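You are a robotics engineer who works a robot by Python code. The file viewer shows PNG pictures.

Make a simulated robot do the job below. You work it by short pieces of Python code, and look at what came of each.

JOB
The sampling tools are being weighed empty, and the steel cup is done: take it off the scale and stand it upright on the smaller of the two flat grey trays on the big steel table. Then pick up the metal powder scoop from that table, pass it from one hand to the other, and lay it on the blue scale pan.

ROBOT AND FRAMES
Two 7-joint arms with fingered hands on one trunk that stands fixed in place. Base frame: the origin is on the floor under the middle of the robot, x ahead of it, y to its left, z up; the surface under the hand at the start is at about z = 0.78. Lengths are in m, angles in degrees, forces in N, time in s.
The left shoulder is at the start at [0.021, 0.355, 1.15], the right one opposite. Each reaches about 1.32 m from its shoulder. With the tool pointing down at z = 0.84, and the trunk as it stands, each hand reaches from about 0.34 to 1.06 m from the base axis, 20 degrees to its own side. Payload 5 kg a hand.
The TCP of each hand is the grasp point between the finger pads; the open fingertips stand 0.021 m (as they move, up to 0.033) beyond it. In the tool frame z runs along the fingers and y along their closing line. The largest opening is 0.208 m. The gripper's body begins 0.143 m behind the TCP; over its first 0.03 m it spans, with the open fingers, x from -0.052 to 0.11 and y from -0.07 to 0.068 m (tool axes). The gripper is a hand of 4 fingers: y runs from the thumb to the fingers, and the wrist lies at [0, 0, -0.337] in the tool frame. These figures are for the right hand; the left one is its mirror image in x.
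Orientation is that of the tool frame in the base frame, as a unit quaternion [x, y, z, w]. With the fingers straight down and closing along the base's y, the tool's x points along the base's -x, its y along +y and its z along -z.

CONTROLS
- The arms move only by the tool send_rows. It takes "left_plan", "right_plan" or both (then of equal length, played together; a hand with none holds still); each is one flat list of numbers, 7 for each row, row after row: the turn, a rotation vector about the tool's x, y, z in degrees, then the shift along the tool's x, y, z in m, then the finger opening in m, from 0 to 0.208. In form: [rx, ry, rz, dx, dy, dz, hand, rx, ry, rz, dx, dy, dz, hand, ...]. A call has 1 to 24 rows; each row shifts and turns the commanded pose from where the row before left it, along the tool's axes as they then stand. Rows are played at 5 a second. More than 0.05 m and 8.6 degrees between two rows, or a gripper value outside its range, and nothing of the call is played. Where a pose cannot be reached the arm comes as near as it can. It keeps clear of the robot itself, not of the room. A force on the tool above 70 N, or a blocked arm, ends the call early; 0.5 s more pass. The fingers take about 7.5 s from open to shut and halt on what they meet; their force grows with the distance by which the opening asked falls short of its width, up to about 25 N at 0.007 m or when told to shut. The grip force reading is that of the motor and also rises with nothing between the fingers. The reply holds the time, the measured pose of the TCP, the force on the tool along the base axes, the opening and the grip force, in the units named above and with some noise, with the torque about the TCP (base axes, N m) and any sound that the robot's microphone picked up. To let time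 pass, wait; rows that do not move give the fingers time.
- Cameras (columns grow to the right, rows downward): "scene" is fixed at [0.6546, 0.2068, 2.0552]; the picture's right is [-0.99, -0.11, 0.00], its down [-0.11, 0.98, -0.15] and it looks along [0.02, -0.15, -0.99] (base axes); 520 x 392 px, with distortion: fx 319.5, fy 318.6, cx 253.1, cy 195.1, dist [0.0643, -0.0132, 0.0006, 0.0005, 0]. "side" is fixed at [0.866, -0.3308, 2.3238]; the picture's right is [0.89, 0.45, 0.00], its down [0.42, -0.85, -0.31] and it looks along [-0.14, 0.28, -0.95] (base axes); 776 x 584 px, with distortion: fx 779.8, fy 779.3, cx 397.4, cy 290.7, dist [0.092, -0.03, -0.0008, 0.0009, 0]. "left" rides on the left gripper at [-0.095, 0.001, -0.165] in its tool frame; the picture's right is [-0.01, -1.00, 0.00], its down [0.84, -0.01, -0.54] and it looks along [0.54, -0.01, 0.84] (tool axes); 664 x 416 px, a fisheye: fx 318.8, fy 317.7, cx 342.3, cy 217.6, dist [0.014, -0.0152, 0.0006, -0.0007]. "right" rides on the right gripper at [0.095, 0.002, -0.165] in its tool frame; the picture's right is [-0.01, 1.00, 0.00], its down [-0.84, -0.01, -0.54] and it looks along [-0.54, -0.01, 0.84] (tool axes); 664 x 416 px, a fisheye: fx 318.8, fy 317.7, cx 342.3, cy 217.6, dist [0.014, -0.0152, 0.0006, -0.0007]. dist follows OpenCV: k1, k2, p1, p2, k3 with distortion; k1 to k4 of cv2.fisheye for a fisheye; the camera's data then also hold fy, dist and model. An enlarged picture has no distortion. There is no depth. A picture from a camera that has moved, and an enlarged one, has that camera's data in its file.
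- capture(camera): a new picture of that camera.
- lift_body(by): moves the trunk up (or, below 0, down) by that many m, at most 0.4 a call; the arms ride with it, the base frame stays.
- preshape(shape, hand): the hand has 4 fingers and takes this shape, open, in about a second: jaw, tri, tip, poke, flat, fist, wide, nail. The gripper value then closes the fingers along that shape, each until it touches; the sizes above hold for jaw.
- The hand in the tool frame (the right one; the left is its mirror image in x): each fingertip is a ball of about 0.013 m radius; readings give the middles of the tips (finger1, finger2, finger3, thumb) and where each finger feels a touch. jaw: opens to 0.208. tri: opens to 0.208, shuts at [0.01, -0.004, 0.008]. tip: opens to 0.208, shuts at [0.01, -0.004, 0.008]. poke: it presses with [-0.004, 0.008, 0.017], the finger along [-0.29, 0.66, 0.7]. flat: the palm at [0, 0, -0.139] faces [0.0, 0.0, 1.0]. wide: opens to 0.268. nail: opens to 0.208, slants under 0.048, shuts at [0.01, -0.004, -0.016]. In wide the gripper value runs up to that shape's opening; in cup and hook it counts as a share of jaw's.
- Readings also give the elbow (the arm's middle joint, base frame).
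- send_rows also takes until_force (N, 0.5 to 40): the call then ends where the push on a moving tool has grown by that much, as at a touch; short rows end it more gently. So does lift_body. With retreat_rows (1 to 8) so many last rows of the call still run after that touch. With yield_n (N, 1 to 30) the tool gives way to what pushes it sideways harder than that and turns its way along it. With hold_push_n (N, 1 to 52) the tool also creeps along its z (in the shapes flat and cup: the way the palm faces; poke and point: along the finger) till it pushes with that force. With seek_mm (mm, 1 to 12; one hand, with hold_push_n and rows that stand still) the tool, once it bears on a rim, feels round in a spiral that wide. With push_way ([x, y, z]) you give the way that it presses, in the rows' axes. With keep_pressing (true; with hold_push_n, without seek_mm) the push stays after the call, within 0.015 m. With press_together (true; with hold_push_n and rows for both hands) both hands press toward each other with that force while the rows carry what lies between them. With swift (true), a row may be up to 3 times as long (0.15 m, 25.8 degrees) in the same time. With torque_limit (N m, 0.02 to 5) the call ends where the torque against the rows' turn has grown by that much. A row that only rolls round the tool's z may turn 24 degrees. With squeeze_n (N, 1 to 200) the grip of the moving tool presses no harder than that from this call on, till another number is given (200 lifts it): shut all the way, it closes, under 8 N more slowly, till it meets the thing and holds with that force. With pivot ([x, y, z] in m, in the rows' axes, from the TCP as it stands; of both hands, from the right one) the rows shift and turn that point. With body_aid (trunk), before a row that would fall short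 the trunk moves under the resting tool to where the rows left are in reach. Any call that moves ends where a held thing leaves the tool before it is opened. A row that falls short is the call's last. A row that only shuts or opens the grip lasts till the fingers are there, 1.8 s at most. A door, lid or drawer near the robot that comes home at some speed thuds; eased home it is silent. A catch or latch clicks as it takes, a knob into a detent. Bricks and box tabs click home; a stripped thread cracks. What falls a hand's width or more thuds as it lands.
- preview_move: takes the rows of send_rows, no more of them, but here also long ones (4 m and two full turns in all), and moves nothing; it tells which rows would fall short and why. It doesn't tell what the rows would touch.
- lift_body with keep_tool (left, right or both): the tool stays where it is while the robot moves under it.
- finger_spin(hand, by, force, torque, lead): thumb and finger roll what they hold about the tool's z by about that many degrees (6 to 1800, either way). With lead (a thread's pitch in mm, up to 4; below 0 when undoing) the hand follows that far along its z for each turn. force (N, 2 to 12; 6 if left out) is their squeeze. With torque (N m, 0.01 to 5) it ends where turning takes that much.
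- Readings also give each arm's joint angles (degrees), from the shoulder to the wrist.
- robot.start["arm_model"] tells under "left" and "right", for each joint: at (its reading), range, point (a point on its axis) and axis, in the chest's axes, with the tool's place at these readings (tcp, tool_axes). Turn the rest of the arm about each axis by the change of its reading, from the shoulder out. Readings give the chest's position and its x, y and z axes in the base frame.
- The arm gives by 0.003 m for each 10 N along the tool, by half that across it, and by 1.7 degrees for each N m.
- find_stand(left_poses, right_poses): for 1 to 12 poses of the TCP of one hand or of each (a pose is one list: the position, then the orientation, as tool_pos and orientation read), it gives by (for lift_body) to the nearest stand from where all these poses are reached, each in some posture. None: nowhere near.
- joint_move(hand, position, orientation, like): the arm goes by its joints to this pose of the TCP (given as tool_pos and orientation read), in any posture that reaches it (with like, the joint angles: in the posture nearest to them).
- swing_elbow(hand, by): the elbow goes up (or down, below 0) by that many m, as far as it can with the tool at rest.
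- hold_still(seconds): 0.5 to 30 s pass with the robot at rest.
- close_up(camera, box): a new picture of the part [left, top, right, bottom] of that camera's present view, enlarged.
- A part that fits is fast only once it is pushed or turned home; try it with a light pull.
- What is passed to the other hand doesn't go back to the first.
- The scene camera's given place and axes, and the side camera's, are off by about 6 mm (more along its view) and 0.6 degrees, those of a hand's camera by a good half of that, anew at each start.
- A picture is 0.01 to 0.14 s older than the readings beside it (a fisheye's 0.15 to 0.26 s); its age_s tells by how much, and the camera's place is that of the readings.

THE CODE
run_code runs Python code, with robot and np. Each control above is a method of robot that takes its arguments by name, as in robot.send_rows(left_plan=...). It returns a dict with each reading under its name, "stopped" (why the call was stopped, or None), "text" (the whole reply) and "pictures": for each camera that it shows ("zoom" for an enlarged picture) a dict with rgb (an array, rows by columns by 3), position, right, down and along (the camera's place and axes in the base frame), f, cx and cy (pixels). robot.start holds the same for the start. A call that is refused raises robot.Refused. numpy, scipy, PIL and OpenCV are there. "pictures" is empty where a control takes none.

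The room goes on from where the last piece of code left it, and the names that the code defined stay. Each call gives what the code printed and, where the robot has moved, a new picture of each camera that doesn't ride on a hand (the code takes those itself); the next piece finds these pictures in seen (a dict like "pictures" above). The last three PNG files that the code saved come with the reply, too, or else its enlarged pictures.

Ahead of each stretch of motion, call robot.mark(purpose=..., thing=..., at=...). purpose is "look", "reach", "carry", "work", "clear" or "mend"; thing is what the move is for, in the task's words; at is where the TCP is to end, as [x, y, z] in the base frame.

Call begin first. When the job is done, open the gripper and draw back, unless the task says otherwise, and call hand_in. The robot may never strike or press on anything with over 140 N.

Request:
begin()

```text
The code runs in /workdir/runs/start0.
time_s: 0.0
left_tool_pos: [0.7875, 0.2196, 1.104]
left_orientation: [0.088, 0.996, 0.0, 0.0]
left_force: [0.0, -0.4, 0.1]
left_moment: [0.0, 0.01, -0.03]
left_grip_width: 0.2076
left_finger_force: 0.0
left_shape: jaw
left_fingertips: [[-0.0288, 0.1171, 0.0073], [0.0288, 0.1175, 0.0081], [0.0291, -0.1175, 0.0081], [-0.0291, -0.1168, 0.0077]]
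left_joint angles: [107.9, 25.5, -84.9, 73.3, -77.9, 106.6, -49.9]
left_elbow: [0.4734, 0.5386, 1.2987]
right_tool_pos: [0.5749, -0.3526, 1.12]
right_orientation: [0.089, 0.996, 0.001, -0.001]
right_force: [0.2, 0.5, 0.2]
right_moment: [0.02, -0.01, 0.02]
right_grip_width: 0.208
right_finger_force: 0.1
right_shape: jaw
right_fingertips: [[0.0291, 0.1159, 0.0097], [-0.0293, 0.1164, 0.0091], [-0.0292, -0.1167, 0.0083], [0.0293, -0.1171, 0.0081]]
right_joint angles: [103.5, 49.4, -69.9, 108.5, 109.4, -115.2, -14.7]
right_elbow: [0.3685, -0.7192, 1.2442]
trunk travel left (down, up): [-0.528, 0.093]
chest position: [0.0014, -0.0001, 1.1503]
chest axes: [[1.0, 0.0, -0.0026], [0.0, 1.0, 0.0], [0.0026, 0.0, 1.0]]
at 0 s; pictures: scene, side
```

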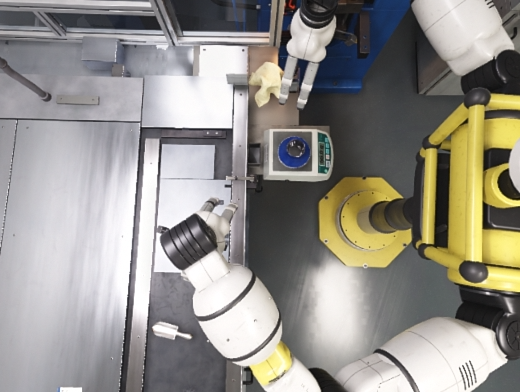

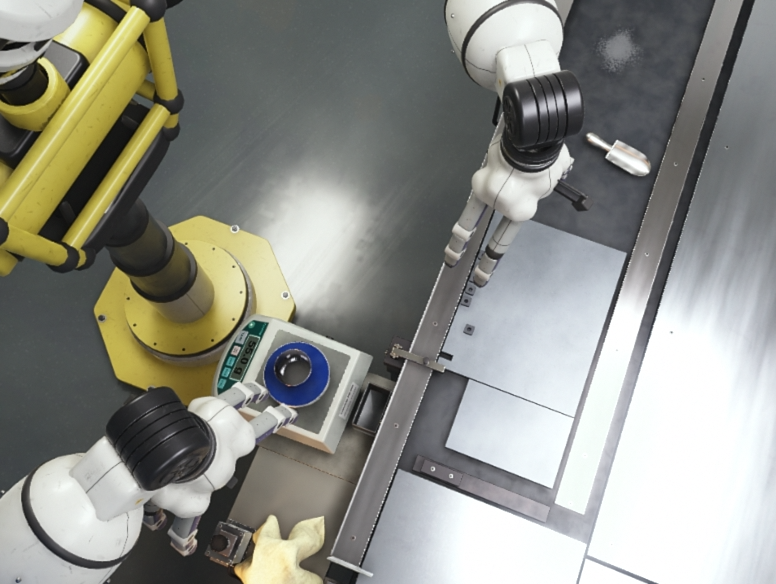

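```python
import json
from PIL import Image
print(robot.start.keys())
for k,v in robot.start['pictures'].items():
    print(k,{a:(b if a!='rgb' else b.shape) for a,b in v.items()})
print(robot.start['arm_model'])
def save(p,name,scale=1):
    im=Image.fromarray(np.asarray(p['rgb']).astype(np.uint8))
    if scale!=1: im=im.resize((int(im.width*scale),int(im.height*scale)),Image.LANCZOS)
    im.save(name)
z1=robot.close_up(camera='side',box=[200,290,400,470])['pictures']['zoom']
z2=robot.close_up(camera='scene',box=[240,110,350,195])['pictures']['zoom']
z3=robot.close_up(camera='side',box=[560,100,680,200])['pictures']['zoom']
print({a:(b if a!='rgb' else b.shape) for a,b in z1.items()})
save(z1,'z1.png');save(z2,'z2.png');save(z3,'z3.png')
```

```text
dict_keys(['stopped', 'text', 'time_s', 'left_tool_pos', 'left_orientation', 'left_force', 'left_moment', 'left_grip_width', 'left_finger_force', 'left_shape', 'left_fingertips', 'left_joint angles', 'left_elbow', 'right_tool_pos', 'right_orientation', 'right_force', 'right_moment', 'right_grip_width', 'right_finger_force', 'right_shape', 'right_fingertips', 'right_joint angles', 'right_elbow', 'trunk travel left (down, up)', 'chest position', 'chest axes', 'pictures', 'arm_model'])
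scene {'position': array([0.6546, 0.2068, 2.0552]), 'right': array([-0.9935, -0.1137,  0.    ]), 'down': array([-0.1125,  0.9825, -0.1483]), 'along': array([ 0.0169, -0.1473, -0.9889]), 'f': 319.5, 'cx': 253.1, 'cy': 195.1, 'fy': 318.6, 'dist': array([ 0.0643, -0.0132,  0.0006,  0.0005,  0.    ]), 'model': 'radial', 'age_s': 0.107, 'rgb': (392, 520, 3)}
right {'position': array([ 0.4819, -0.3347,  1.2842]), 'right': array([1.916e-01, 9.814e-01, 2.000e-04]), 'down': array([ 0.8276, -0.1616,  0.5375]), 'along': array([ 0.5276, -0.1027, -0.8433]), 'f': 318.8, 'cx': 342.3, 'cy': 217.6, 'fy': 317.7, 'dist': array([ 0.014 , -0.0152,  0.0006, -0.0007]), 'model': 'fisheye', 'age_s': 0.229, 'rgb': (416, 664, 3)}
left {'position': array([0.8807, 0.205 , 1.2663]), 'right': array([-0.1606, -0.987 ,  0.0011]), 'down': array([-0.8306,  0.1358,  0.54  ]), 'along': array([-0.5331,  0.0858, -0.8417]), 'f': 318.8, 'cx': 342.3, 'cy': 217.6, 'fy': 317.7, 'dist': array([ 0.014 , -0.0152,  0.0006, -0.0007]), 'model': 'fisheye', 'age_s': 0.164, 'rgb': (416, 664, 3)}
side {'position': array([ 0.866 , -0.3308,  2.3238]), 'right': array([0.8948, 0.4464, 0.    ]), 'down': array([ 0.4246, -0.8511, -0.3088]), 'along': array([-0.1378,  0.2763, -0.9511]), 'f': 779.8, 'cx': 397.4, 'cy': 290.7, 'fy': 779.3, 'dist': array([ 0.092 , -0.03  , -0.0008,  0.0009,  0.    ]), 'model': 'radial', 'age_s': 0.053, 'rgb': (584, 776, 3)}
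{'left': {'at': [107.85, 25.55, -84.87, 73.28, -77.9, 106.58, -49.88], 'range': [[-66.0, 170.0], [-23.0, 147.0], [-147.0, 147.0], [2.0, 144.0], [-164.0, 164.0], [-115.0, 115.0], [-172.0, 172.0]], 'point': [[0.02, 0.2686, 0.0], [0.02, 0.3553, 0.0], [0.1513, 0.4212, 0.0423], [0.4719, 0.5417, 0.149], [0.5905, 0.4558, 0.1997], [0.7864, 0.2202, 0.2916], [0.7866, 0.2202, 0.2366]], 'axis': [[0.0, -1.0, 0.0], [-0.3065, 0.0, 0.9519], [-0.8588, -0.4313, -0.2766], [0.342, -0.0806, -0.9362], [-0.6124, 0.7365, -0.2871], [0.7686, 0.6398, 0.0018], [-0.0026, 0.0003, 1.0]], 'slides': [False, False, False, False, False, False, False], 'tcp': [0.7873, 0.2201, -0.0456], 'tool_axes': [[-0.9845, 0.1756, -0.0026], [0.1756, 0.9845, 0.0002], [0.0026, -0.0003, -1.0]]}, 'right': {'at': [103.48, 49.39, -69.87, 108.46, 109.44, -115.17, -14.74], 'range': [[-66.0, 170.0], [-23.0, 147.0], [-147.0, 147.0], [2.0, 144.0], [-164.0, 164.0], [-115.0, 115.0], [-172.0, 172.0]], 'point': [[0.02, -0.2686, 0.0], [0.02, -0.3553, 0.0], [0.1168, -0.4714, 0.0232], [0.3654, -0.7195, 0.0959], [0.4523, -0.6156, 0.1714], [0.5741, -0.3533, 0.308], [0.5743, -0.3532, 0.253]], 'axis': [[0.0, -1.0, 0.0], [0.2331, 0.0, -0.9725], [0.633, -0.7591, 0.1517], [-0.4729, -0.224, 0.8522], [0.381, 0.8201, 0.427], [0.9066, -0.422, 0.0017], [0.0023, 0.001, -1.0]], 'slides': [False, False, False, False, False, False, False], 'tcp': [0.5749, -0.3529, -0.0291], 'tool_axes': [[-0.9841, 0.1774, -0.0021], [0.1774, 0.9841, 0.0014], [0.0023, 0.001, -1.0]]}}
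{'position': array([ 0.866 , -0.3308,  2.3238]), 'right': array([0.8948, 0.4464, 0.    ]), 'down': array([ 0.4246, -0.8511, -0.3088]), 'along': array([-0.1378,  0.2763, -0.9511]), 'f': 2537.1, 'cx': 703.2, 'cy': 2.3, 'age_s': 0.053, 'rgb': (584, 776, 3)}
at 0 s; pictures: z1.png, z2.png, z3.png
```

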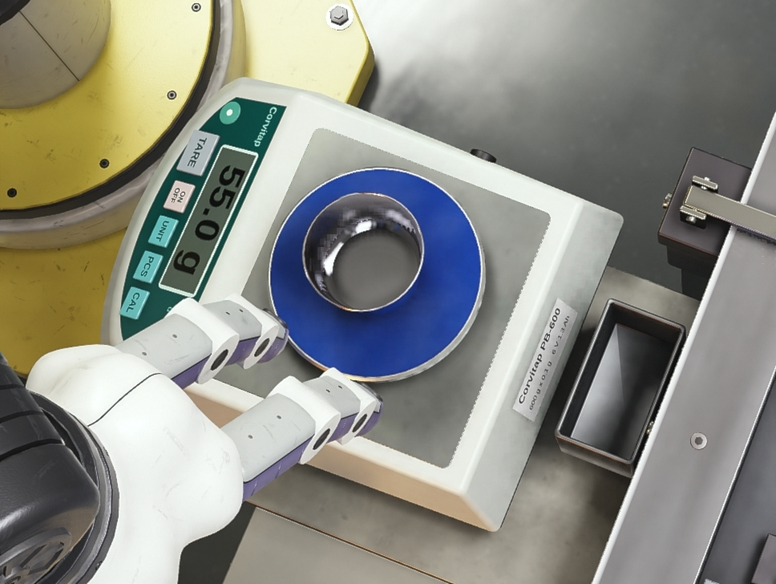

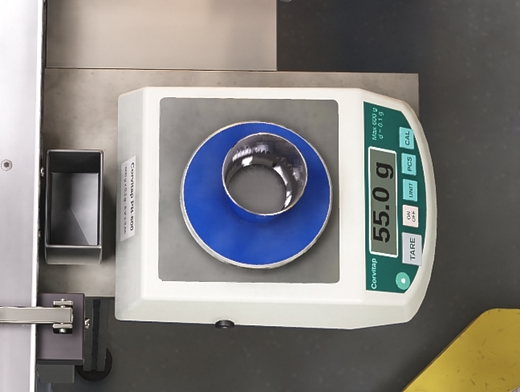

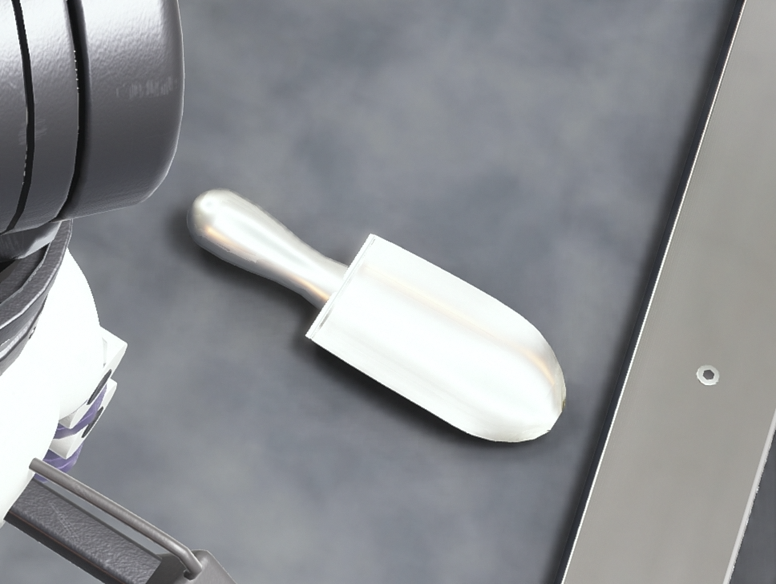

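```python
z4=robot.close_up(camera='scene',box=[140,300,210,360])['pictures']['zoom']
save(z4,'z4.png',1.5)
pl=robot.capture(camera='left')['pictures']['left']; pr=robot.capture(camera='right')['pictures']['right']
save(pl,'pl.png',1.7);save(pr,'pr.png',1.7)
```

```text
at 0 s; pictures: z4.png, pl.png, pr.png
```

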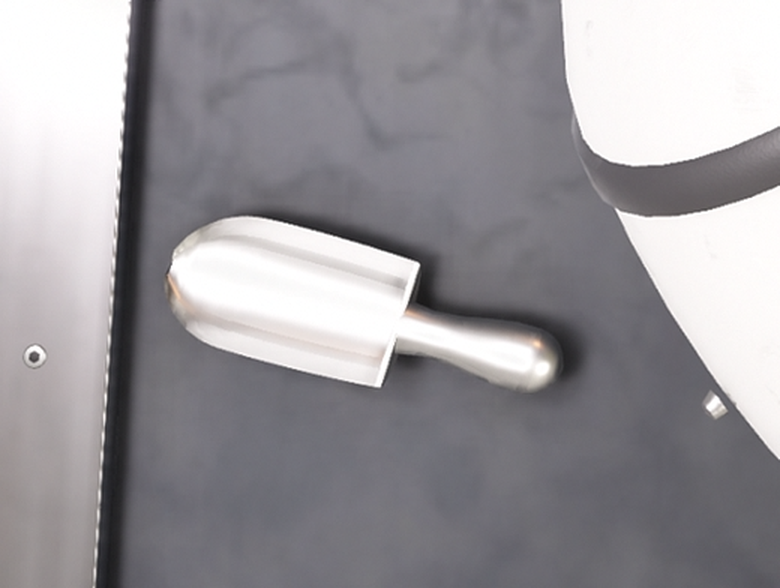

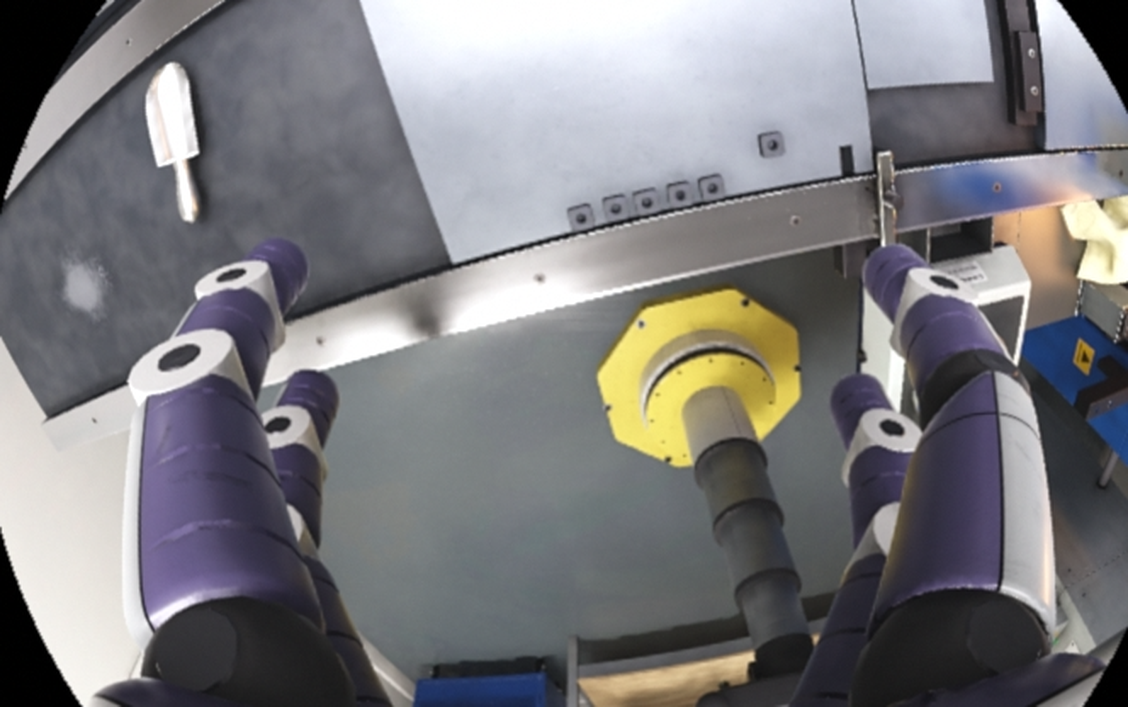

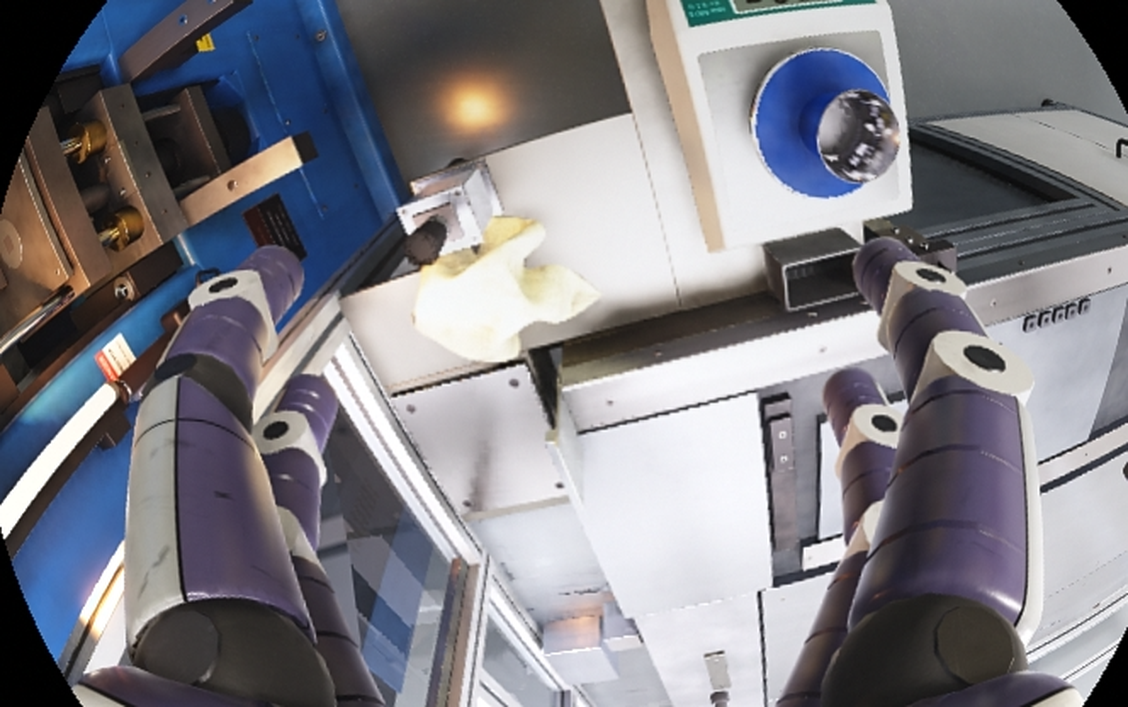

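```python
z5=robot.close_up(camera='scene',box=[130,115,270,225])['pictures']['zoom']
z6=robot.close_up(camera='side',box=[370,320,630,540])['pictures']['zoom']
save(z5,'z5.png',1.5);save(z6,'z6.png');save(robot.start['pictures']['scene'],'sc.png',2)
```

```text
at 0 s; pictures: z5.png, z6.png, sc.png
```

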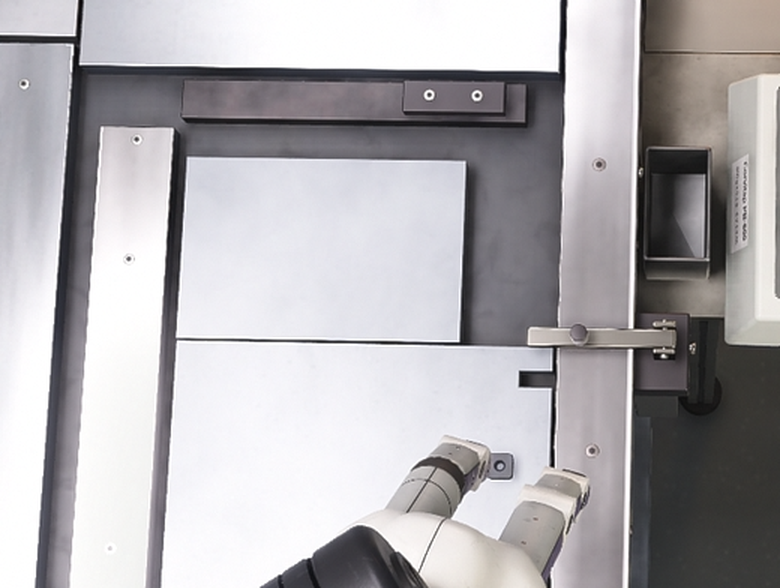

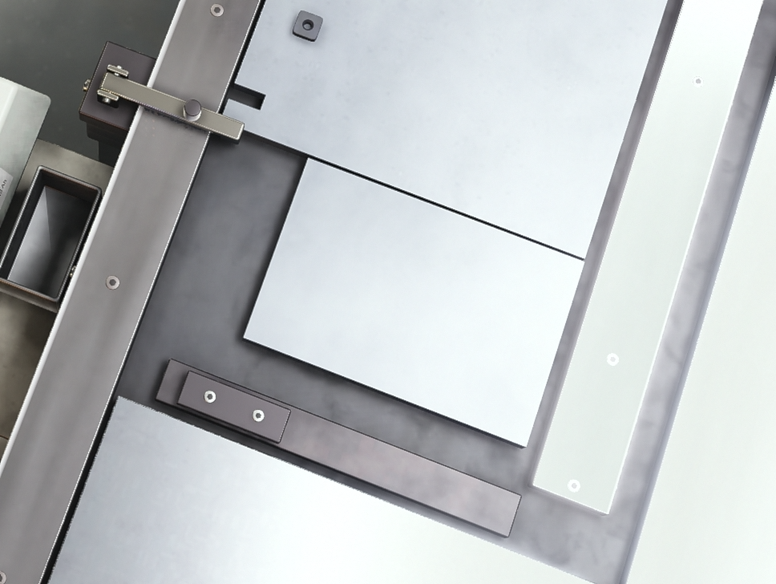

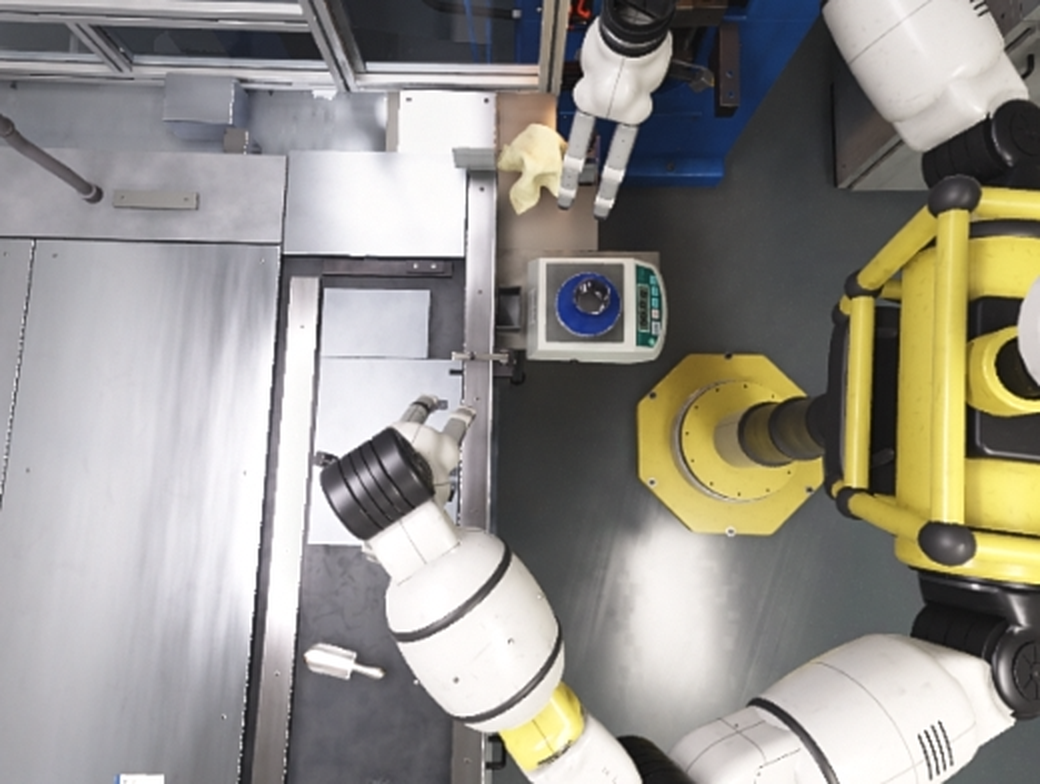

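```python
import cv2
from scipy.spatial.transform import Rotation as Rot
from scipy.optimize import least_squares
np.set_printoptions(precision=4,suppress=True,linewidth=160)
def camR(p): return np.stack([p['right'],p['down'],p['along']],1)
def Kof(p): return np.array([[p['f'],0,p['cx']],[0,p.get('fy',p['f']),p['cy']],[0,0,1.]])
def ray(p,uv,s=1):
    uv=(np.array(uv,float)+0.5)/s-0.5
    K=Kof(p); m=p.get('model')
    pt=uv.reshape(1,1,2)
    if m=='fisheye': n=cv2.fisheye.undistortPoints(pt,K,np.array(p['dist'],float).reshape(4,1)).ravel()
    elif m=='radial': n=cv2.undistortPoints(pt,K,np.array(p['dist'],float)).ravel()
    else: n=np.array([(uv[0]-K[0,2])/K[0,0],(uv[1]-K[1,2])/K[1,1]])
    d=camR(p)@np.array([n[0],n[1],1.]); return np.array(p['position'],float),d/np.linalg.norm(d)
def proj(p,X,s=1):
    X=np.atleast_2d(np.array(X,float)); c=(X-p['position'])@camR(p); K=Kof(p); m=p.get('model')
    if m=='fisheye': uv=cv2.fisheye.projectPoints(c.reshape(-1,1,3),np.zeros(3),np.zeros(3),K,np.array(p['dist'],float).reshape(4,1))[0].reshape(-1,2)
    elif m=='radial': uv=cv2.projectPoints(c.reshape(-1,1,3),np.zeros(3),np.zeros(3),K,np.array(p['dist'],float))[0].reshape(-1,2)
    else: uv=np.stack([K[0,0]*c[:,0]/c[:,2]+K[0,2],K[1,1]*c[:,1]/c[:,2]+K[1,2]],1)
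    return (uv+0.5)*s-0.5
def tri(*rays):
    A=np.zeros((3,3));b=np.zeros(3)
    for o,d in rays:
        M=np.eye(3)-np.outer(d,d);A+=M;b+=M@o
    X=np.linalg.solve(A,b)
    return X,[round(float(np.linalg.norm(np.cross(X-o,d))),4) for o,d in rays]
def onz(p,uv,z,s=1):
    o,d=ray(p,uv,s); return o+d*(z-o[2])/d[2]
pairs={'trayA':((187,157),(525,447)),'trayB':((466,161),(244,338)),'trayC':((459,342),(308,158)),'trayD':((176,338),(584,260)),
'scr1':((136,139),(573,486)),'scr2':((128,259),(612,359)),'scr3':((110,548),(698,81)),'scr4':((598,164),(113,283)),'scr5':((592,451),(217,10)),'bar1':((429,95),(258,415)),'bar2':((477,96),(210,397)),'nut':((499,465),(307,25)),'knob':((578,334),(192,109))}
for k,(a,b) in pairs.items(): print(k,*tri(ray(z5,a,1.5),ray(z6,b)))
print('scoop')
for k,(a,b) in {'c1':((419,262),(306,337)),'c2':((380,387),(372,234)),'tip':((166,275),(565,402)),'end':((562,368),(190,208))}.items(): print(k,*tri(ray(z4,a,1.5),ray(z3,b)))
print('cuprim',*tri(ray(z2,(264,174)),ray(z1,(363,252))))
print('pan',*tri(ray(z2,(257,194)),ray(z1,(376,273))))
for k,(a,b) in {'g1':((160,99),(450,470)),'g2':((159,281),(552,213)),'g3':((339,282),(316,126)),'btn':((403,281),(229,112))}.items(): print(k,*tri(ray(z2,a),ray(z1,b)))
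```

```text
trayA [ 1.0591 -0.1238  0.8604] [0.0135, 0.0135]
trayB [ 0.8562 -0.1426  0.8656] [0.013, 0.013]
trayC [ 0.843  -0.0094  0.8688] [0.0129, 0.0129]
trayD [1.0453 0.0105 0.8643] [0.014, 0.014]
scr1 [ 1.0983 -0.1331  0.86  ] [0.0135, 0.0135]
scr2 [ 1.0893 -0.0433  0.8617] [0.0138, 0.0138]
scr3 [1.0685 0.1645 0.8647] [0.0149, 0.0149]
scr4 [ 0.7597 -0.1494  0.8731] [0.012, 0.012]
scr5 [0.7392 0.0581 0.8772] [0.0125, 0.0125]
bar1 [ 0.8874 -0.1861  0.8742] [0.0125, 0.0125]
bar2 [ 0.853  -0.1896  0.8733] [0.0125, 0.0125]
nut [0.802  0.0757 0.8796] [0.0126, 0.0126]
knob [ 0.7568 -0.0196  0.897 ] [0.0119, 0.0119]
scoop
c1 [0.896  0.5285 0.872 ] [0.0154, 0.0154]
c2 [0.9012 0.5682 0.8849] [0.0157, 0.0157]
tip [0.986  0.5448 0.8703] [0.0167, 0.0167]
end [0.8402 0.5572 0.8737] [0.015, 0.015]
cuprim [ 0.5507 -0.1457  0.9376] [0.0103, 0.0103]
pan [ 0.55   -0.1458  0.8812] [0.0113, 0.0113]
g1 [ 0.638  -0.2252  0.8594] [0.0122, 0.0122]
g2 [ 0.6222 -0.0669  0.8673] [0.0117, 0.0117]
g3 [ 0.4745 -0.0824  0.8723] [0.0104, 0.0104]
btn [ 0.4182 -0.0944  0.8523] [0.0102, 0.0102]
at 0 s; pictures: none, as the robot has not moved
```

```python
l1=robot.close_up(camera='left',box=[400,0,640,150])['pictures']['zoom']
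l2=robot.close_up(camera='left',box=[20,10,220,150])['pictures']['zoom']
r1=robot.close_up(camera='right',box=[380,0,600,150])['pictures']['zoom']
save(l1,'l1.png',1.5);save(l2,'l2.png',1.5);save(r1,'r1.png',1.5)
for p in (l1,l2,r1): print({a:(b if a!='rgb' else b.shape) for a,b in p.items()})
```

```text
{'position': array([0.8807, 0.205 , 1.2663]), 'right': array([-0.1606, -0.987 ,  0.0011]), 'down': array([-0.8306,  0.1358,  0.54  ]), 'along': array([-0.5331,  0.0858, -0.8417]), 'f': 338.9, 'cx': -63.0, 'cy': 726.7, 'age_s': 0.164, 'rgb': (664, 664, 3)}
{'position': array([0.8807, 0.205 , 1.2663]), 'right': array([-0.1606, -0.987 ,  0.0011]), 'down': array([-0.8306,  0.1358,  0.54  ]), 'along': array([-0.5331,  0.0858, -0.8417]), 'f': 346.2, 'cx': 742.4, 'cy': 742.4, 'age_s': 0.164, 'rgb': (664, 664, 3)}
{'position': array([ 0.4819, -0.3347,  1.2842]), 'right': array([0.1916, 0.9814, 0.0002]), 'down': array([ 0.8276, -0.1616,  0.5375]), 'along': array([ 0.5276, -0.1027, -0.8433]), 'f': 530.2, 'cx': -64.1, 'cy': 697.7, 'age_s': 0.229, 'rgb': (664, 664, 3)}
at 0 s; pictures: l1.png, l2.png, r1.png
```

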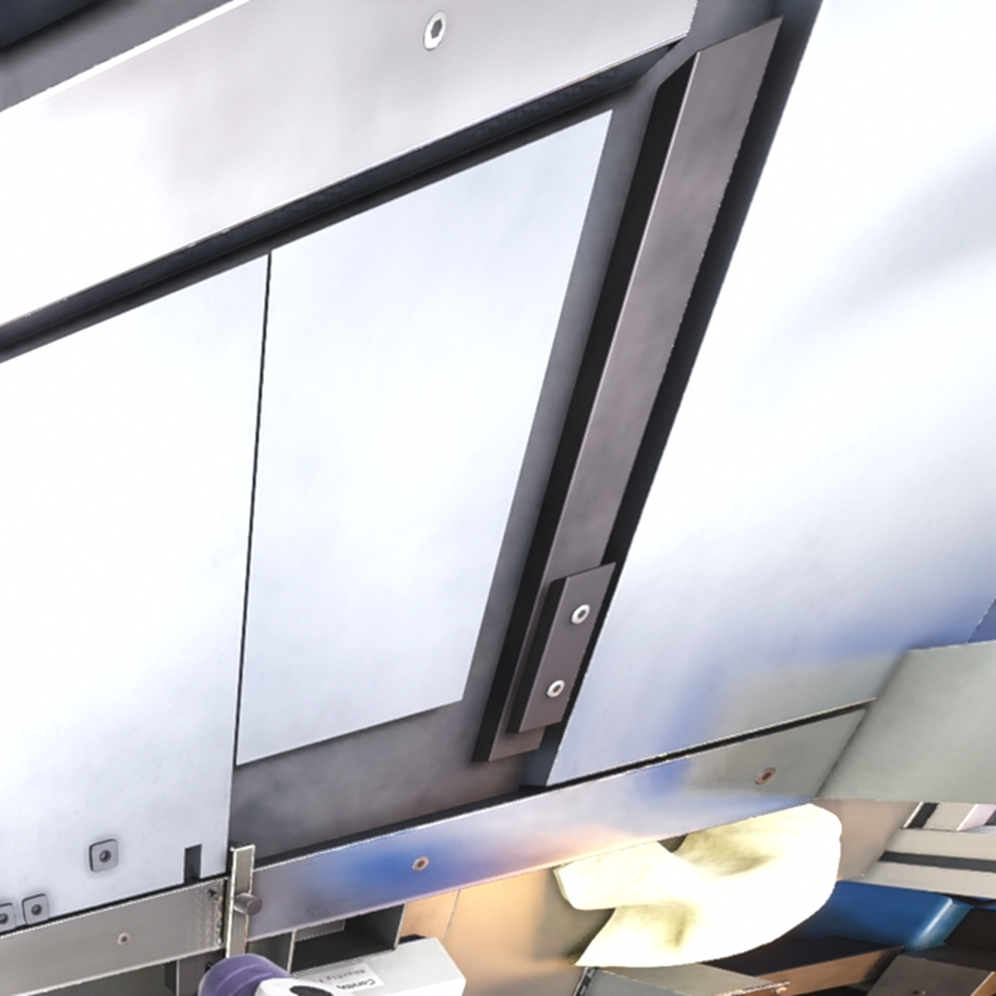

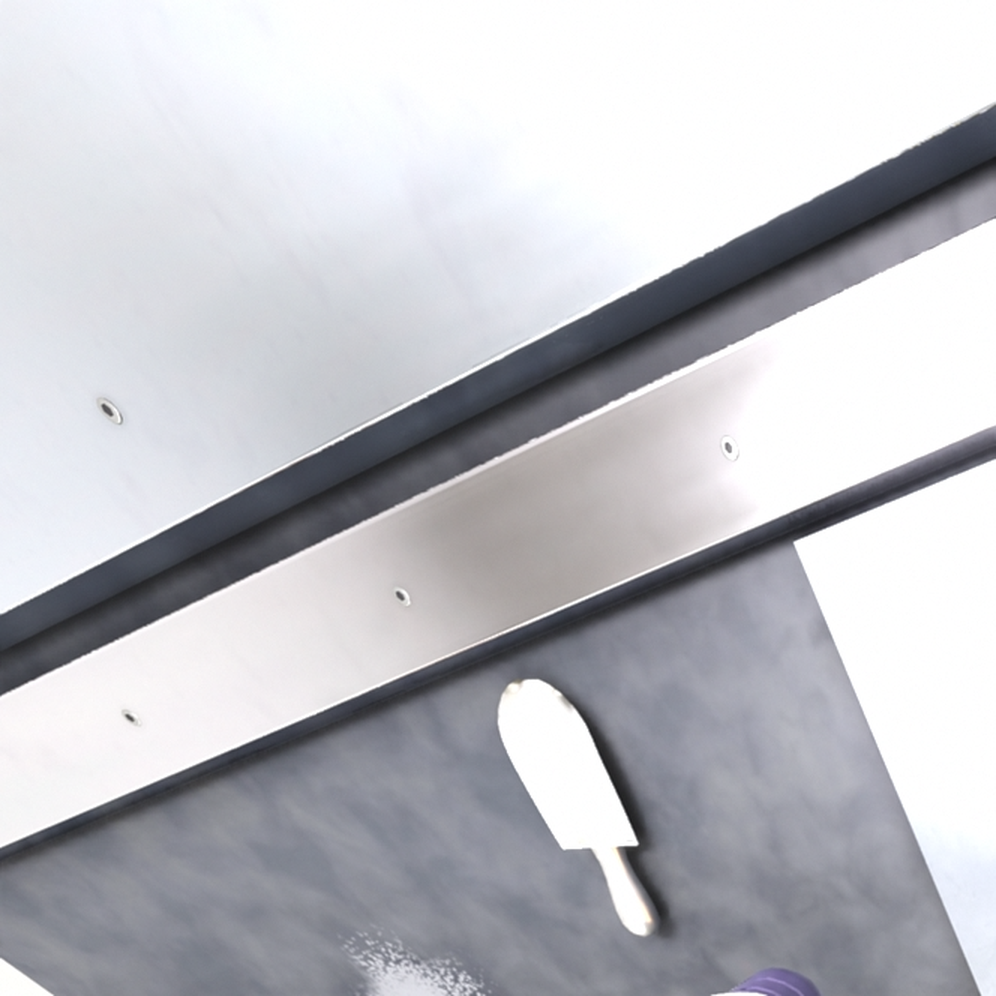

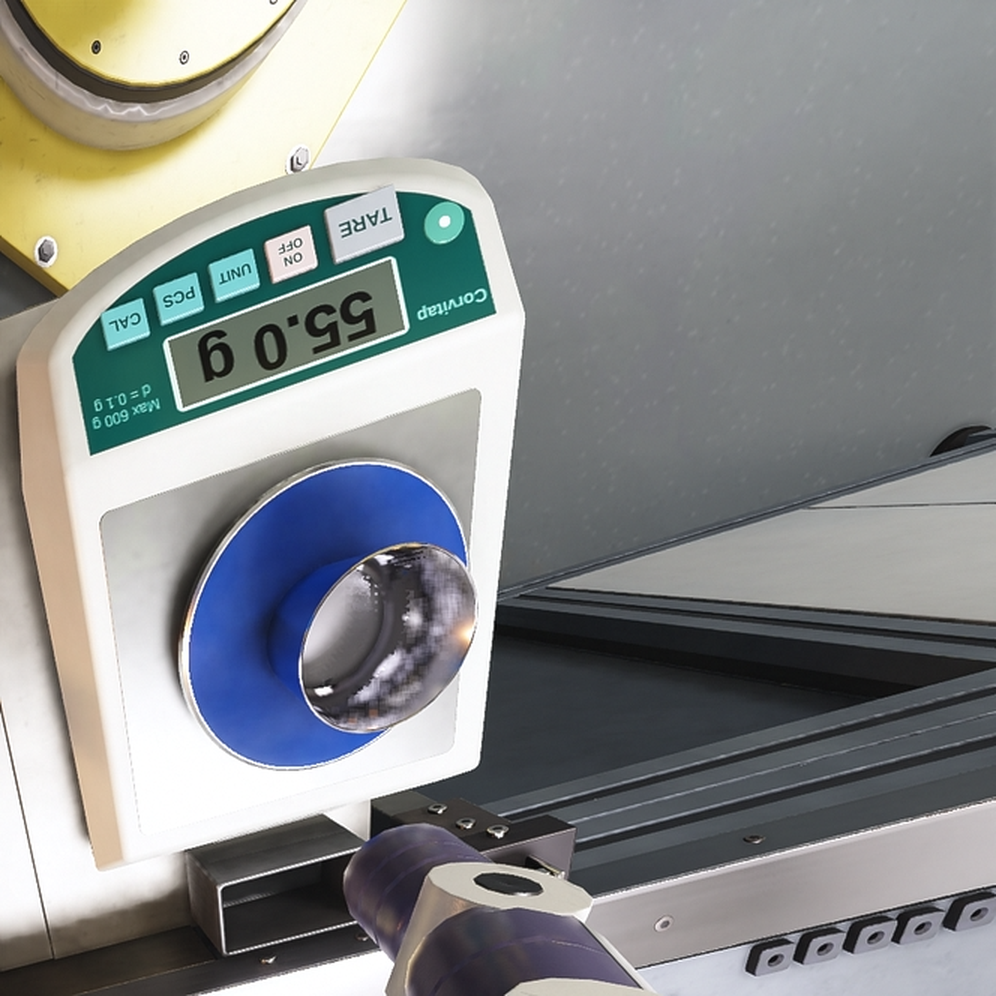

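```python
r2=robot.close_up(camera='right',box=[320,170,520,370])['pictures']['zoom']
l3=robot.close_up(camera='left',box=[300,70,520,290])['pictures']['zoom']
z7=robot.close_up(camera='side',box=[80,190,340,390])['pictures']['zoom']
z8=robot.close_up(camera='scene',box=[300,165,430,275])['pictures']['zoom']
save(r2,'r2.png',1.5);save(l3,'l3.png',1.5)
a=Image.new('RGB',(776+780,588));a.paste(Image.fromarray(z7['rgb']),(0,0));a.paste(Image.fromarray(z8['rgb']).resize((780,588),Image.LANCZOS),(776,0));a.save('z78.png')
```

```text
at 0 s; pictures: r2.png, l3.png, z78.png
```

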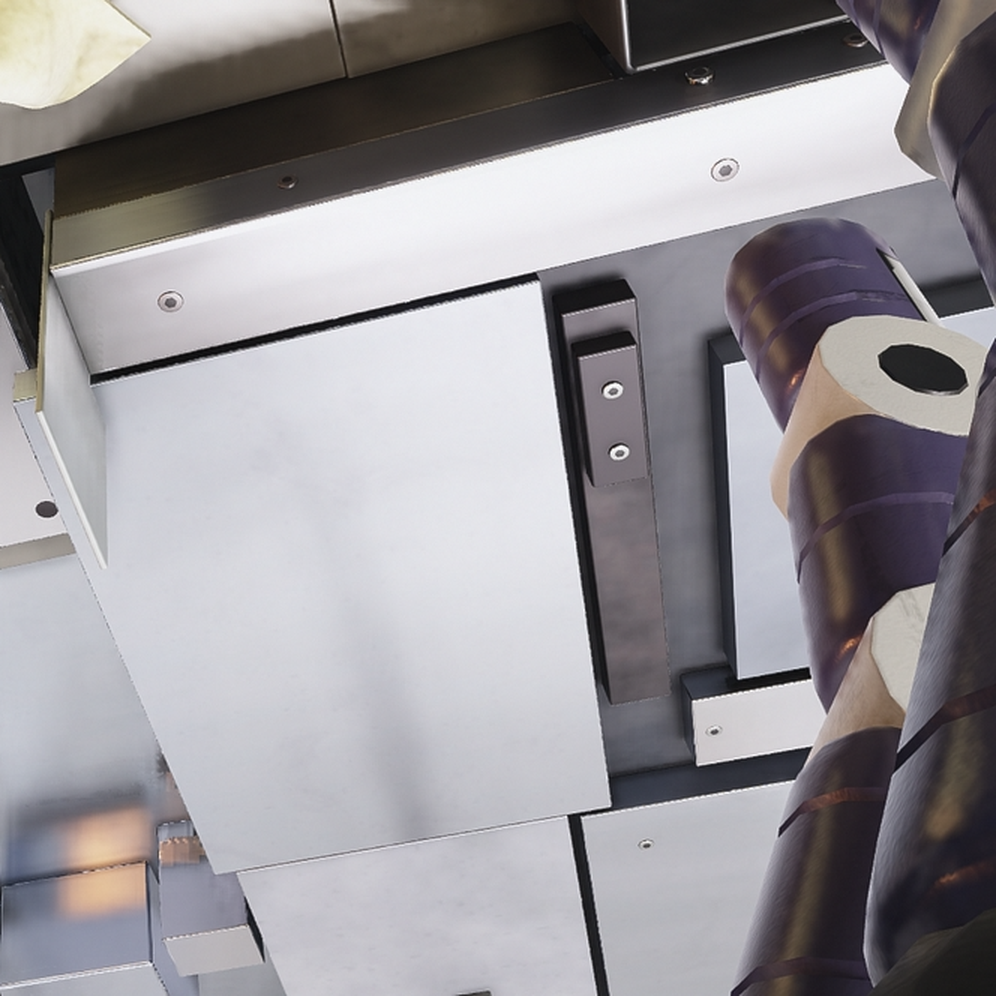

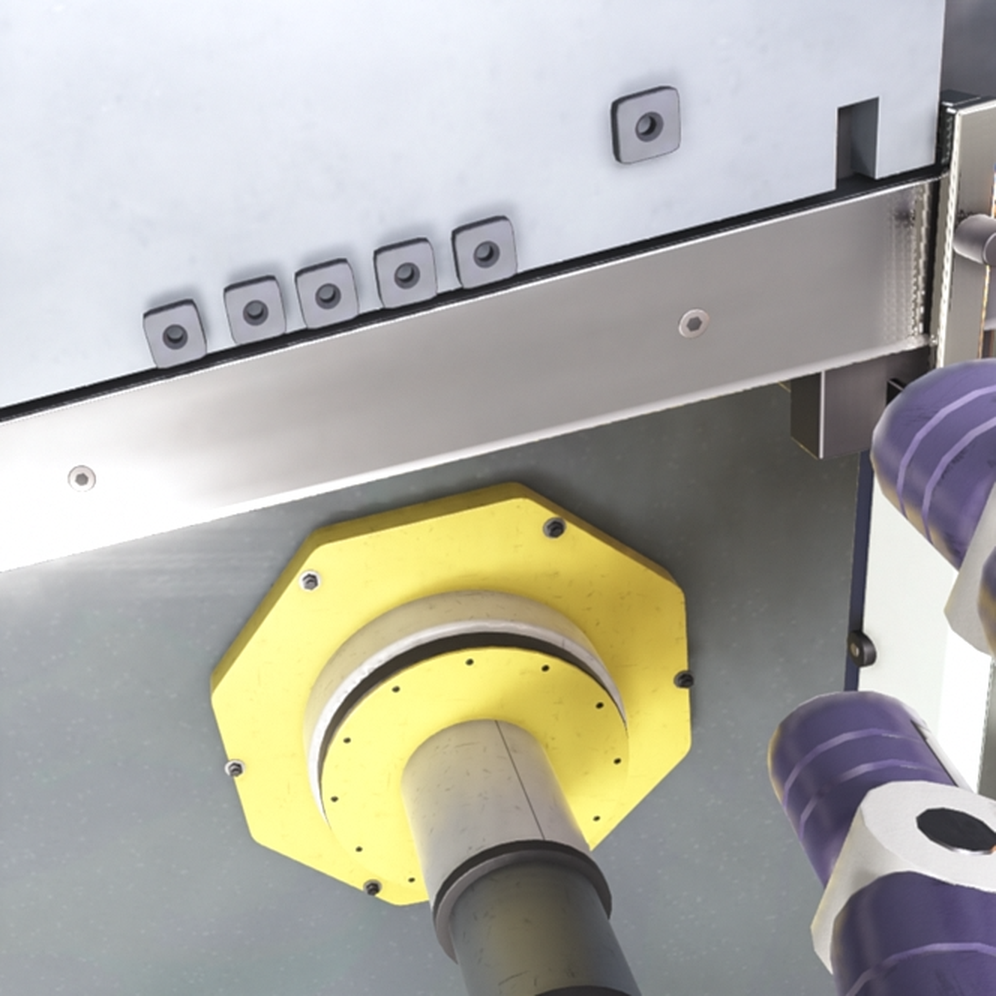

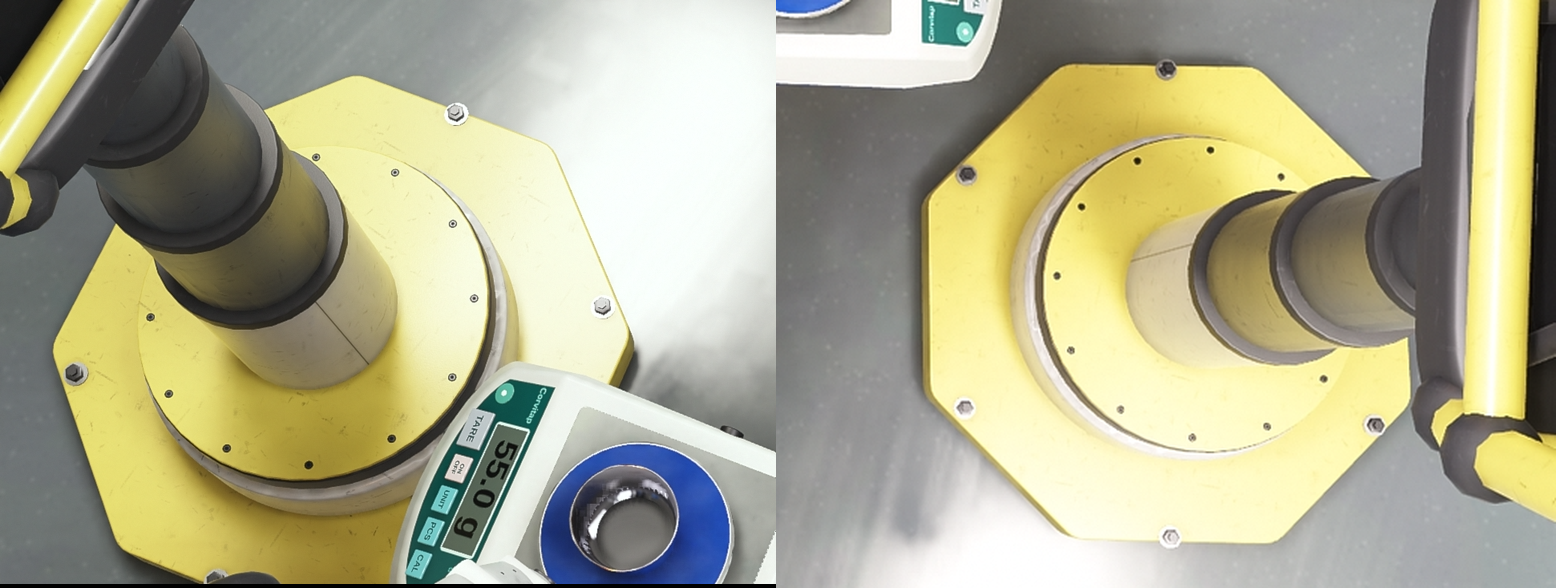

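```python
obs=[] # (name, cam, pic, uv, s)
def add(cam,p,s,d):
    for k,uv in d.items(): obs.append((k,cam,p,uv,s))
add('scene',z5,1.5,{k:v[0] for k,v in pairs.items()}); add('side',z6,1,{k:v[1] for k,v in pairs.items()})
add('scene',z5,1.5,{'scr7':(24,83)})
add('scene',z4,1.5,{'c1':(419,262),'c2':(380,387),'scrS':(34,356)})
add('side',z3,1,{'c1':(306,337),'c2':(372,234),'scrS':(707,375)})
add('left',l2,1.5,{'c1':(638,845),'c2':(563,849),'scrS':(402,596)})
add('left',l1,1.5,{'trayA':(612,110),'trayB':(462,700),'trayC':(238,764),'trayD':(272,251),'scr2':(434,31),'scr4':(421,863),'bar1':(580,613),'bar2':(556,688)})
add('left',l3,1.5,{'scr5':(694,323),'nut':(649,126),'n1':(486,253),'n2':(407,274),'n3':(328,295),'n4':(255,312),'n5':(175,336),'b30':(309,581),'b90':(235,769),'b-30':(555,527),'b-90':(685,680),'b150':(373,888)})
add('right',r1,1.5,{'btn':(444,221),'scr5':(664,923),'n1':(775,961),'n2':(825,949),'n3':(877,937),'n4':(922,927),'n5':(978,914)})
add('right',r2,1.5,{'scr4':(724,169),'bar1':(618,452),'bar2':(612,390),'trayB':(723,365),'trayA':(737,678),'scr1':(714,731),'scr7':(646,844)})
add('scene',z2,1,{'btn':(403,281)}); add('side',z1,1,{'btn':(229,112)})
add('side',z7,1,{'b30':(602,305),'b90':(455,112),'b-150':(74,372)})
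add('scene',z8,1.5,{'b30':(188,407),'b90':(395,537),'b-30':(190,174),'b-90':(390,68),'b150':(599,425)})
for n in ['b30','b90']:
    print(n,*tri(*[ray(p,uv,s) for k,c,p,uv,s in obs if k==n]))
for a in (-90,-30,30): print(a,proj(r1,[0.29*np.cos(np.radians(a)),0.29*np.sin(np.radians(a)),0.04],1.5))
```

```text
b30 [0.2297 0.1544 0.0726] [0.0049, 0.0132, 0.0178]
b90 [-0.014   0.2722  0.076 ] [0.0046, 0.013, 0.0173]
-90 [[-144.9147  -34.6745]]
-30 [[ 28.2207 266.9353]]
30 [[290.1629 198.0489]]
at 0 s; pictures: none, as the robot has not moved
```

```python
add('right',r1,1.5,{'b-30':(46,250),'b30':(297,158)})
cams=['scene','side','left','right']
def corr(p,c6):
    q=dict(p); R=camR(p); R2=R@Rot.from_rotvec(c6[:3]).as_matrix()
    q['position']=np.array(p['position'])+R@c6[3:]; q['right'],q['down'],q['along']=R2.T
    return q
def BA():
    names=sorted({o[0] for o in obs if not (o[0][0]=='b' and o[0][1] in '-0123456789')})
    X0=[]
    for n in names: X0.append(tri(*[ray(p,uv,s) for k,c,p,uv,s in obs if k==n])[0])
    loc=[camR(p).T@ray(p,uv,s)[1] for k,c,p,uv,s in obs]
    def unpack(x):
        C={c:x[6*i:6*i+6] for i,c in enumerate(cams)}
        P={n:x[26+3*i:29+3*i] for i,n in enumerate(names)}
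        for a in (30,90,150,-30,-90,-150): P['b%d'%a]=np.array([x[24]*np.cos(np.radians(a)),x[24]*np.sin(np.radians(a)),x[25]])
        return C,P
    def res(x,det=False):
        C,P=unpack(x); r=[]
        for (k,c,p,uv,s),d in zip(obs,loc):
            q=corr(p,C[c]); v=camR(q).T@(P[k]-q['position']); v/=np.linalg.norm(v)
            e=(v-d)/{'scene':0.0007,'side':0.0005,'left':0.0012,'right':0.0012}[c]
            if det and np.linalg.norm(e)>2: print(k,c,e)
            r+=list(e)
        for c in cams:
            f=1 if c in('scene','side') else 0.55
            r+=list(C[c][:3]/(np.radians(0.5)*f))+list(C[c][3:]/(np.array([0.005,0.005,0.009])*f))
        for a,b in (('trayA','trayB'),('trayB','trayC'),('trayC','trayD'),('scr1','scr2'),('scr2','scr3'),('scr3','scrS'),('scr4','scr5')): r.append((P[a][2]-P[b][2])/0.001)
        return np.array(r)
    x0=np.r_[np.zeros(24),0.28,0.05,np.ravel(X0)]
    s=least_squares(res,x0,loss='soft_l1'); res(s.x,True)
    print('cost',s.cost,s.x[24:26]); return unpack(s.x)
C,P=BA()
for c in cams: print(c,np.degrees(C[c][:3]),C[c][3:])
for n in P: print(n,P[n])
```

```text
b30 left [ 2.4388 -0.1826 -0.3015]
b30 side [-0.3007  2.4134  0.0321]
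b-30 right [-2.1976 -0.4204 -0.0597]
cost 99.529627264818 [0.2724 0.0738]
scene [0.7912 0.6631 3.6182] [-0.0261 -0.0116 -0.0022]
side [-0.9498  0.1046  3.5752] [-0.0203 -0.0027  0.0061]
left [ 0.1394 -0.9551  3.846 ] [ 0.0314 -0.0097 -0.0134]
right [-0.0502 -2.5929  2.1767] [-0.0008 -0.004  -0.0236]
bar1 [ 0.8743 -0.224   0.895 ]
bar2 [ 0.8401 -0.2253  0.8954]
btn [ 0.4141 -0.1067  0.857 ]
c1 [0.9264 0.4796 0.8766]
c2 [0.9341 0.5187 0.8883]
knob [ 0.7559 -0.0521  0.9097]
n1 [0.7809 0.089  0.8879]
n2 [0.7799 0.1137 0.8872]
n3 [0.7791 0.1388 0.8868]
n4 [0.7789 0.1621 0.8854]
n5 [0.7773 0.1886 0.8852]
nut [0.8063 0.0392 0.8892]
scr1 [ 1.0834 -0.1839  0.8842]
scr2 [ 1.0803 -0.0956  0.8834]
scr3 [1.0725 0.1093 0.8824]
scr4 [ 0.7506 -0.1806  0.8893]
scr5 [0.743  0.0252 0.8865]
scr7 [ 1.1658 -0.2202  0.8891]
scrS [1.0569 0.5152 0.8814]
trayA [ 1.0456 -0.1727  0.8849]
trayB [ 0.8459 -0.1797  0.8856]
trayC [ 0.8415 -0.0478  0.885 ]
trayD [ 1.0406 -0.04    0.8846]
b30 [0.2359 0.1362 0.0738]
b90 [0.     0.2724 0.0738]
b150 [-0.2359  0.1362  0.0738]
b-30 [ 0.2359 -0.1362  0.0738]
b-90 [ 0.     -0.2724  0.0738]
b-150 [-0.2359 -0.1362  0.0738]
at 0 s; pictures: none, as the robot has not moved
```

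```python
def BA(extra=None):
    names=sorted({o[0] for o in obs if not (o[0][0]=='b' and o[0][1] in '-0123456789')})
    X0=[]
    for n in names: X0.append(tri(*[ray(p,uv,s) for k,c,p,uv,s in obs if k==n])[0])
    loc=[camR(p).T@ray(p,uv,s)[1] for k,c,p,uv,s in obs]
    def unpack(x):
        C={c:x[6*i:6*i+6] for i,c in enumerate(cams)}
        P={n:x[29+3*i:32+3*i] for i,n in enumerate(names)}
        for a in (30,90,150,-30,-90,-150): P['b%d'%a]=np.array([x[27]+x[24]*np.cos(np.radians(a)+x[26]),x[28]+x[24]*np.sin(np.radians(a)+x[26]),x[25]])
        return C,P
    def res(x,det=False):
        C,P=unpack(x); r=[]
        for (k,c,p,uv,s),d in zip(obs,loc):
            q=corr(p,C[c]); v=camR(q).T@(P[k]-q['position']); v/=np.linalg.norm(v)
            e=(v-d)/{'scene':0.0007,'side':0.0005,'left':0.0012,'right':0.0012}[c]
            if det and np.linalg.norm(e)>2: print(k,c,e)
            r+=list(e)
        for c in cams:
            f=1 if c in('scene','side') else 0.55
            r+=list(C[c][:3]/(np.radians(0.5)*f))+list(C[c][3:]/(np.array([0.005,0.005,0.009])*f))
        for a,b in (('trayA','trayB'),('trayB','trayC'),('trayC','trayD'),('scr1','scr2'),('scr2','scr3'),('scr3','scrS'),('scr4','scr5')): r.append((P[a][2]-P[b][2])/0.001)
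        r+=[x[27]/0.02,x[28]/0.02]
        return np.array(r)
    x0=np.r_[np.zeros(24),0.28,0.05,0.05,0,0,np.ravel(X0)]
    s=least_squares(res,x0); res(s.x,True)
    print('cost',s.cost,s.x[24:29]); return unpack(s.x)
C,P=BA()
for c in cams: print(c,np.degrees(C[c][:3]),C[c][3:])
for n in P: print(n,P[n])
```

```text
cost 11.569083749623104 [ 0.275   0.0505  0.0745 -0.0031 -0.0046]
scene [-0.2457 -0.3535 -0.0137] [-0.0052 -0.0057 -0.0098]
side [-0.2094 -0.3413 -0.068 ] [-0.0037 -0.0008  0.0046]
left [0.1429 0.2304 0.2848] [-0.0003 -0.0005  0.001 ]
right [-0.1395  0.2567 -0.1415] [ 0.0011 -0.0011 -0.0011]
bar1 [ 0.89   -0.1902  0.8759]
bar2 [ 0.8554 -0.1937  0.8761]
btn [ 0.4167 -0.1004  0.8395]
c1 [0.8977 0.5289 0.8652]
c2 [0.903  0.5689 0.8778]
knob [ 0.7588 -0.024   0.8935]
n1 [0.7757 0.1211 0.8746]
n2 [0.7731 0.146  0.8745]
n3 [0.7706 0.1713 0.8745]
n4 [0.769  0.1949 0.8736]
n5 [0.7658 0.2215 0.874 ]
nut [0.8042 0.0722 0.8741]
scr1 [ 1.0994 -0.1361  0.8674]
scr2 [ 1.0905 -0.0465  0.8673]
scr3 [1.0701 0.1612 0.8673]
scr4 [ 0.7617 -0.154   0.8709]
scr5 [0.741  0.0541 0.8709]
scr7 [ 1.1864 -0.1677  0.8709]
scrS [1.0294 0.576  0.8673]
trayA [ 1.0604 -0.127   0.8672]
trayB [ 0.8583 -0.1468  0.8677]
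trayC [ 0.8454 -0.0137  0.868 ]
trayD [1.047  0.007  0.8681]
b30 [0.2242 0.1502 0.0505]
b90 [-0.0235  0.2696  0.0505]
b150 [-0.2508  0.1148  0.0505]
b-30 [ 0.2446 -0.124   0.0505]
b-90 [ 0.0174 -0.2788  0.0505]
b-150 [-0.2303 -0.1595  0.0505]
at 0 s; pictures: none, as the robot has not moved
```

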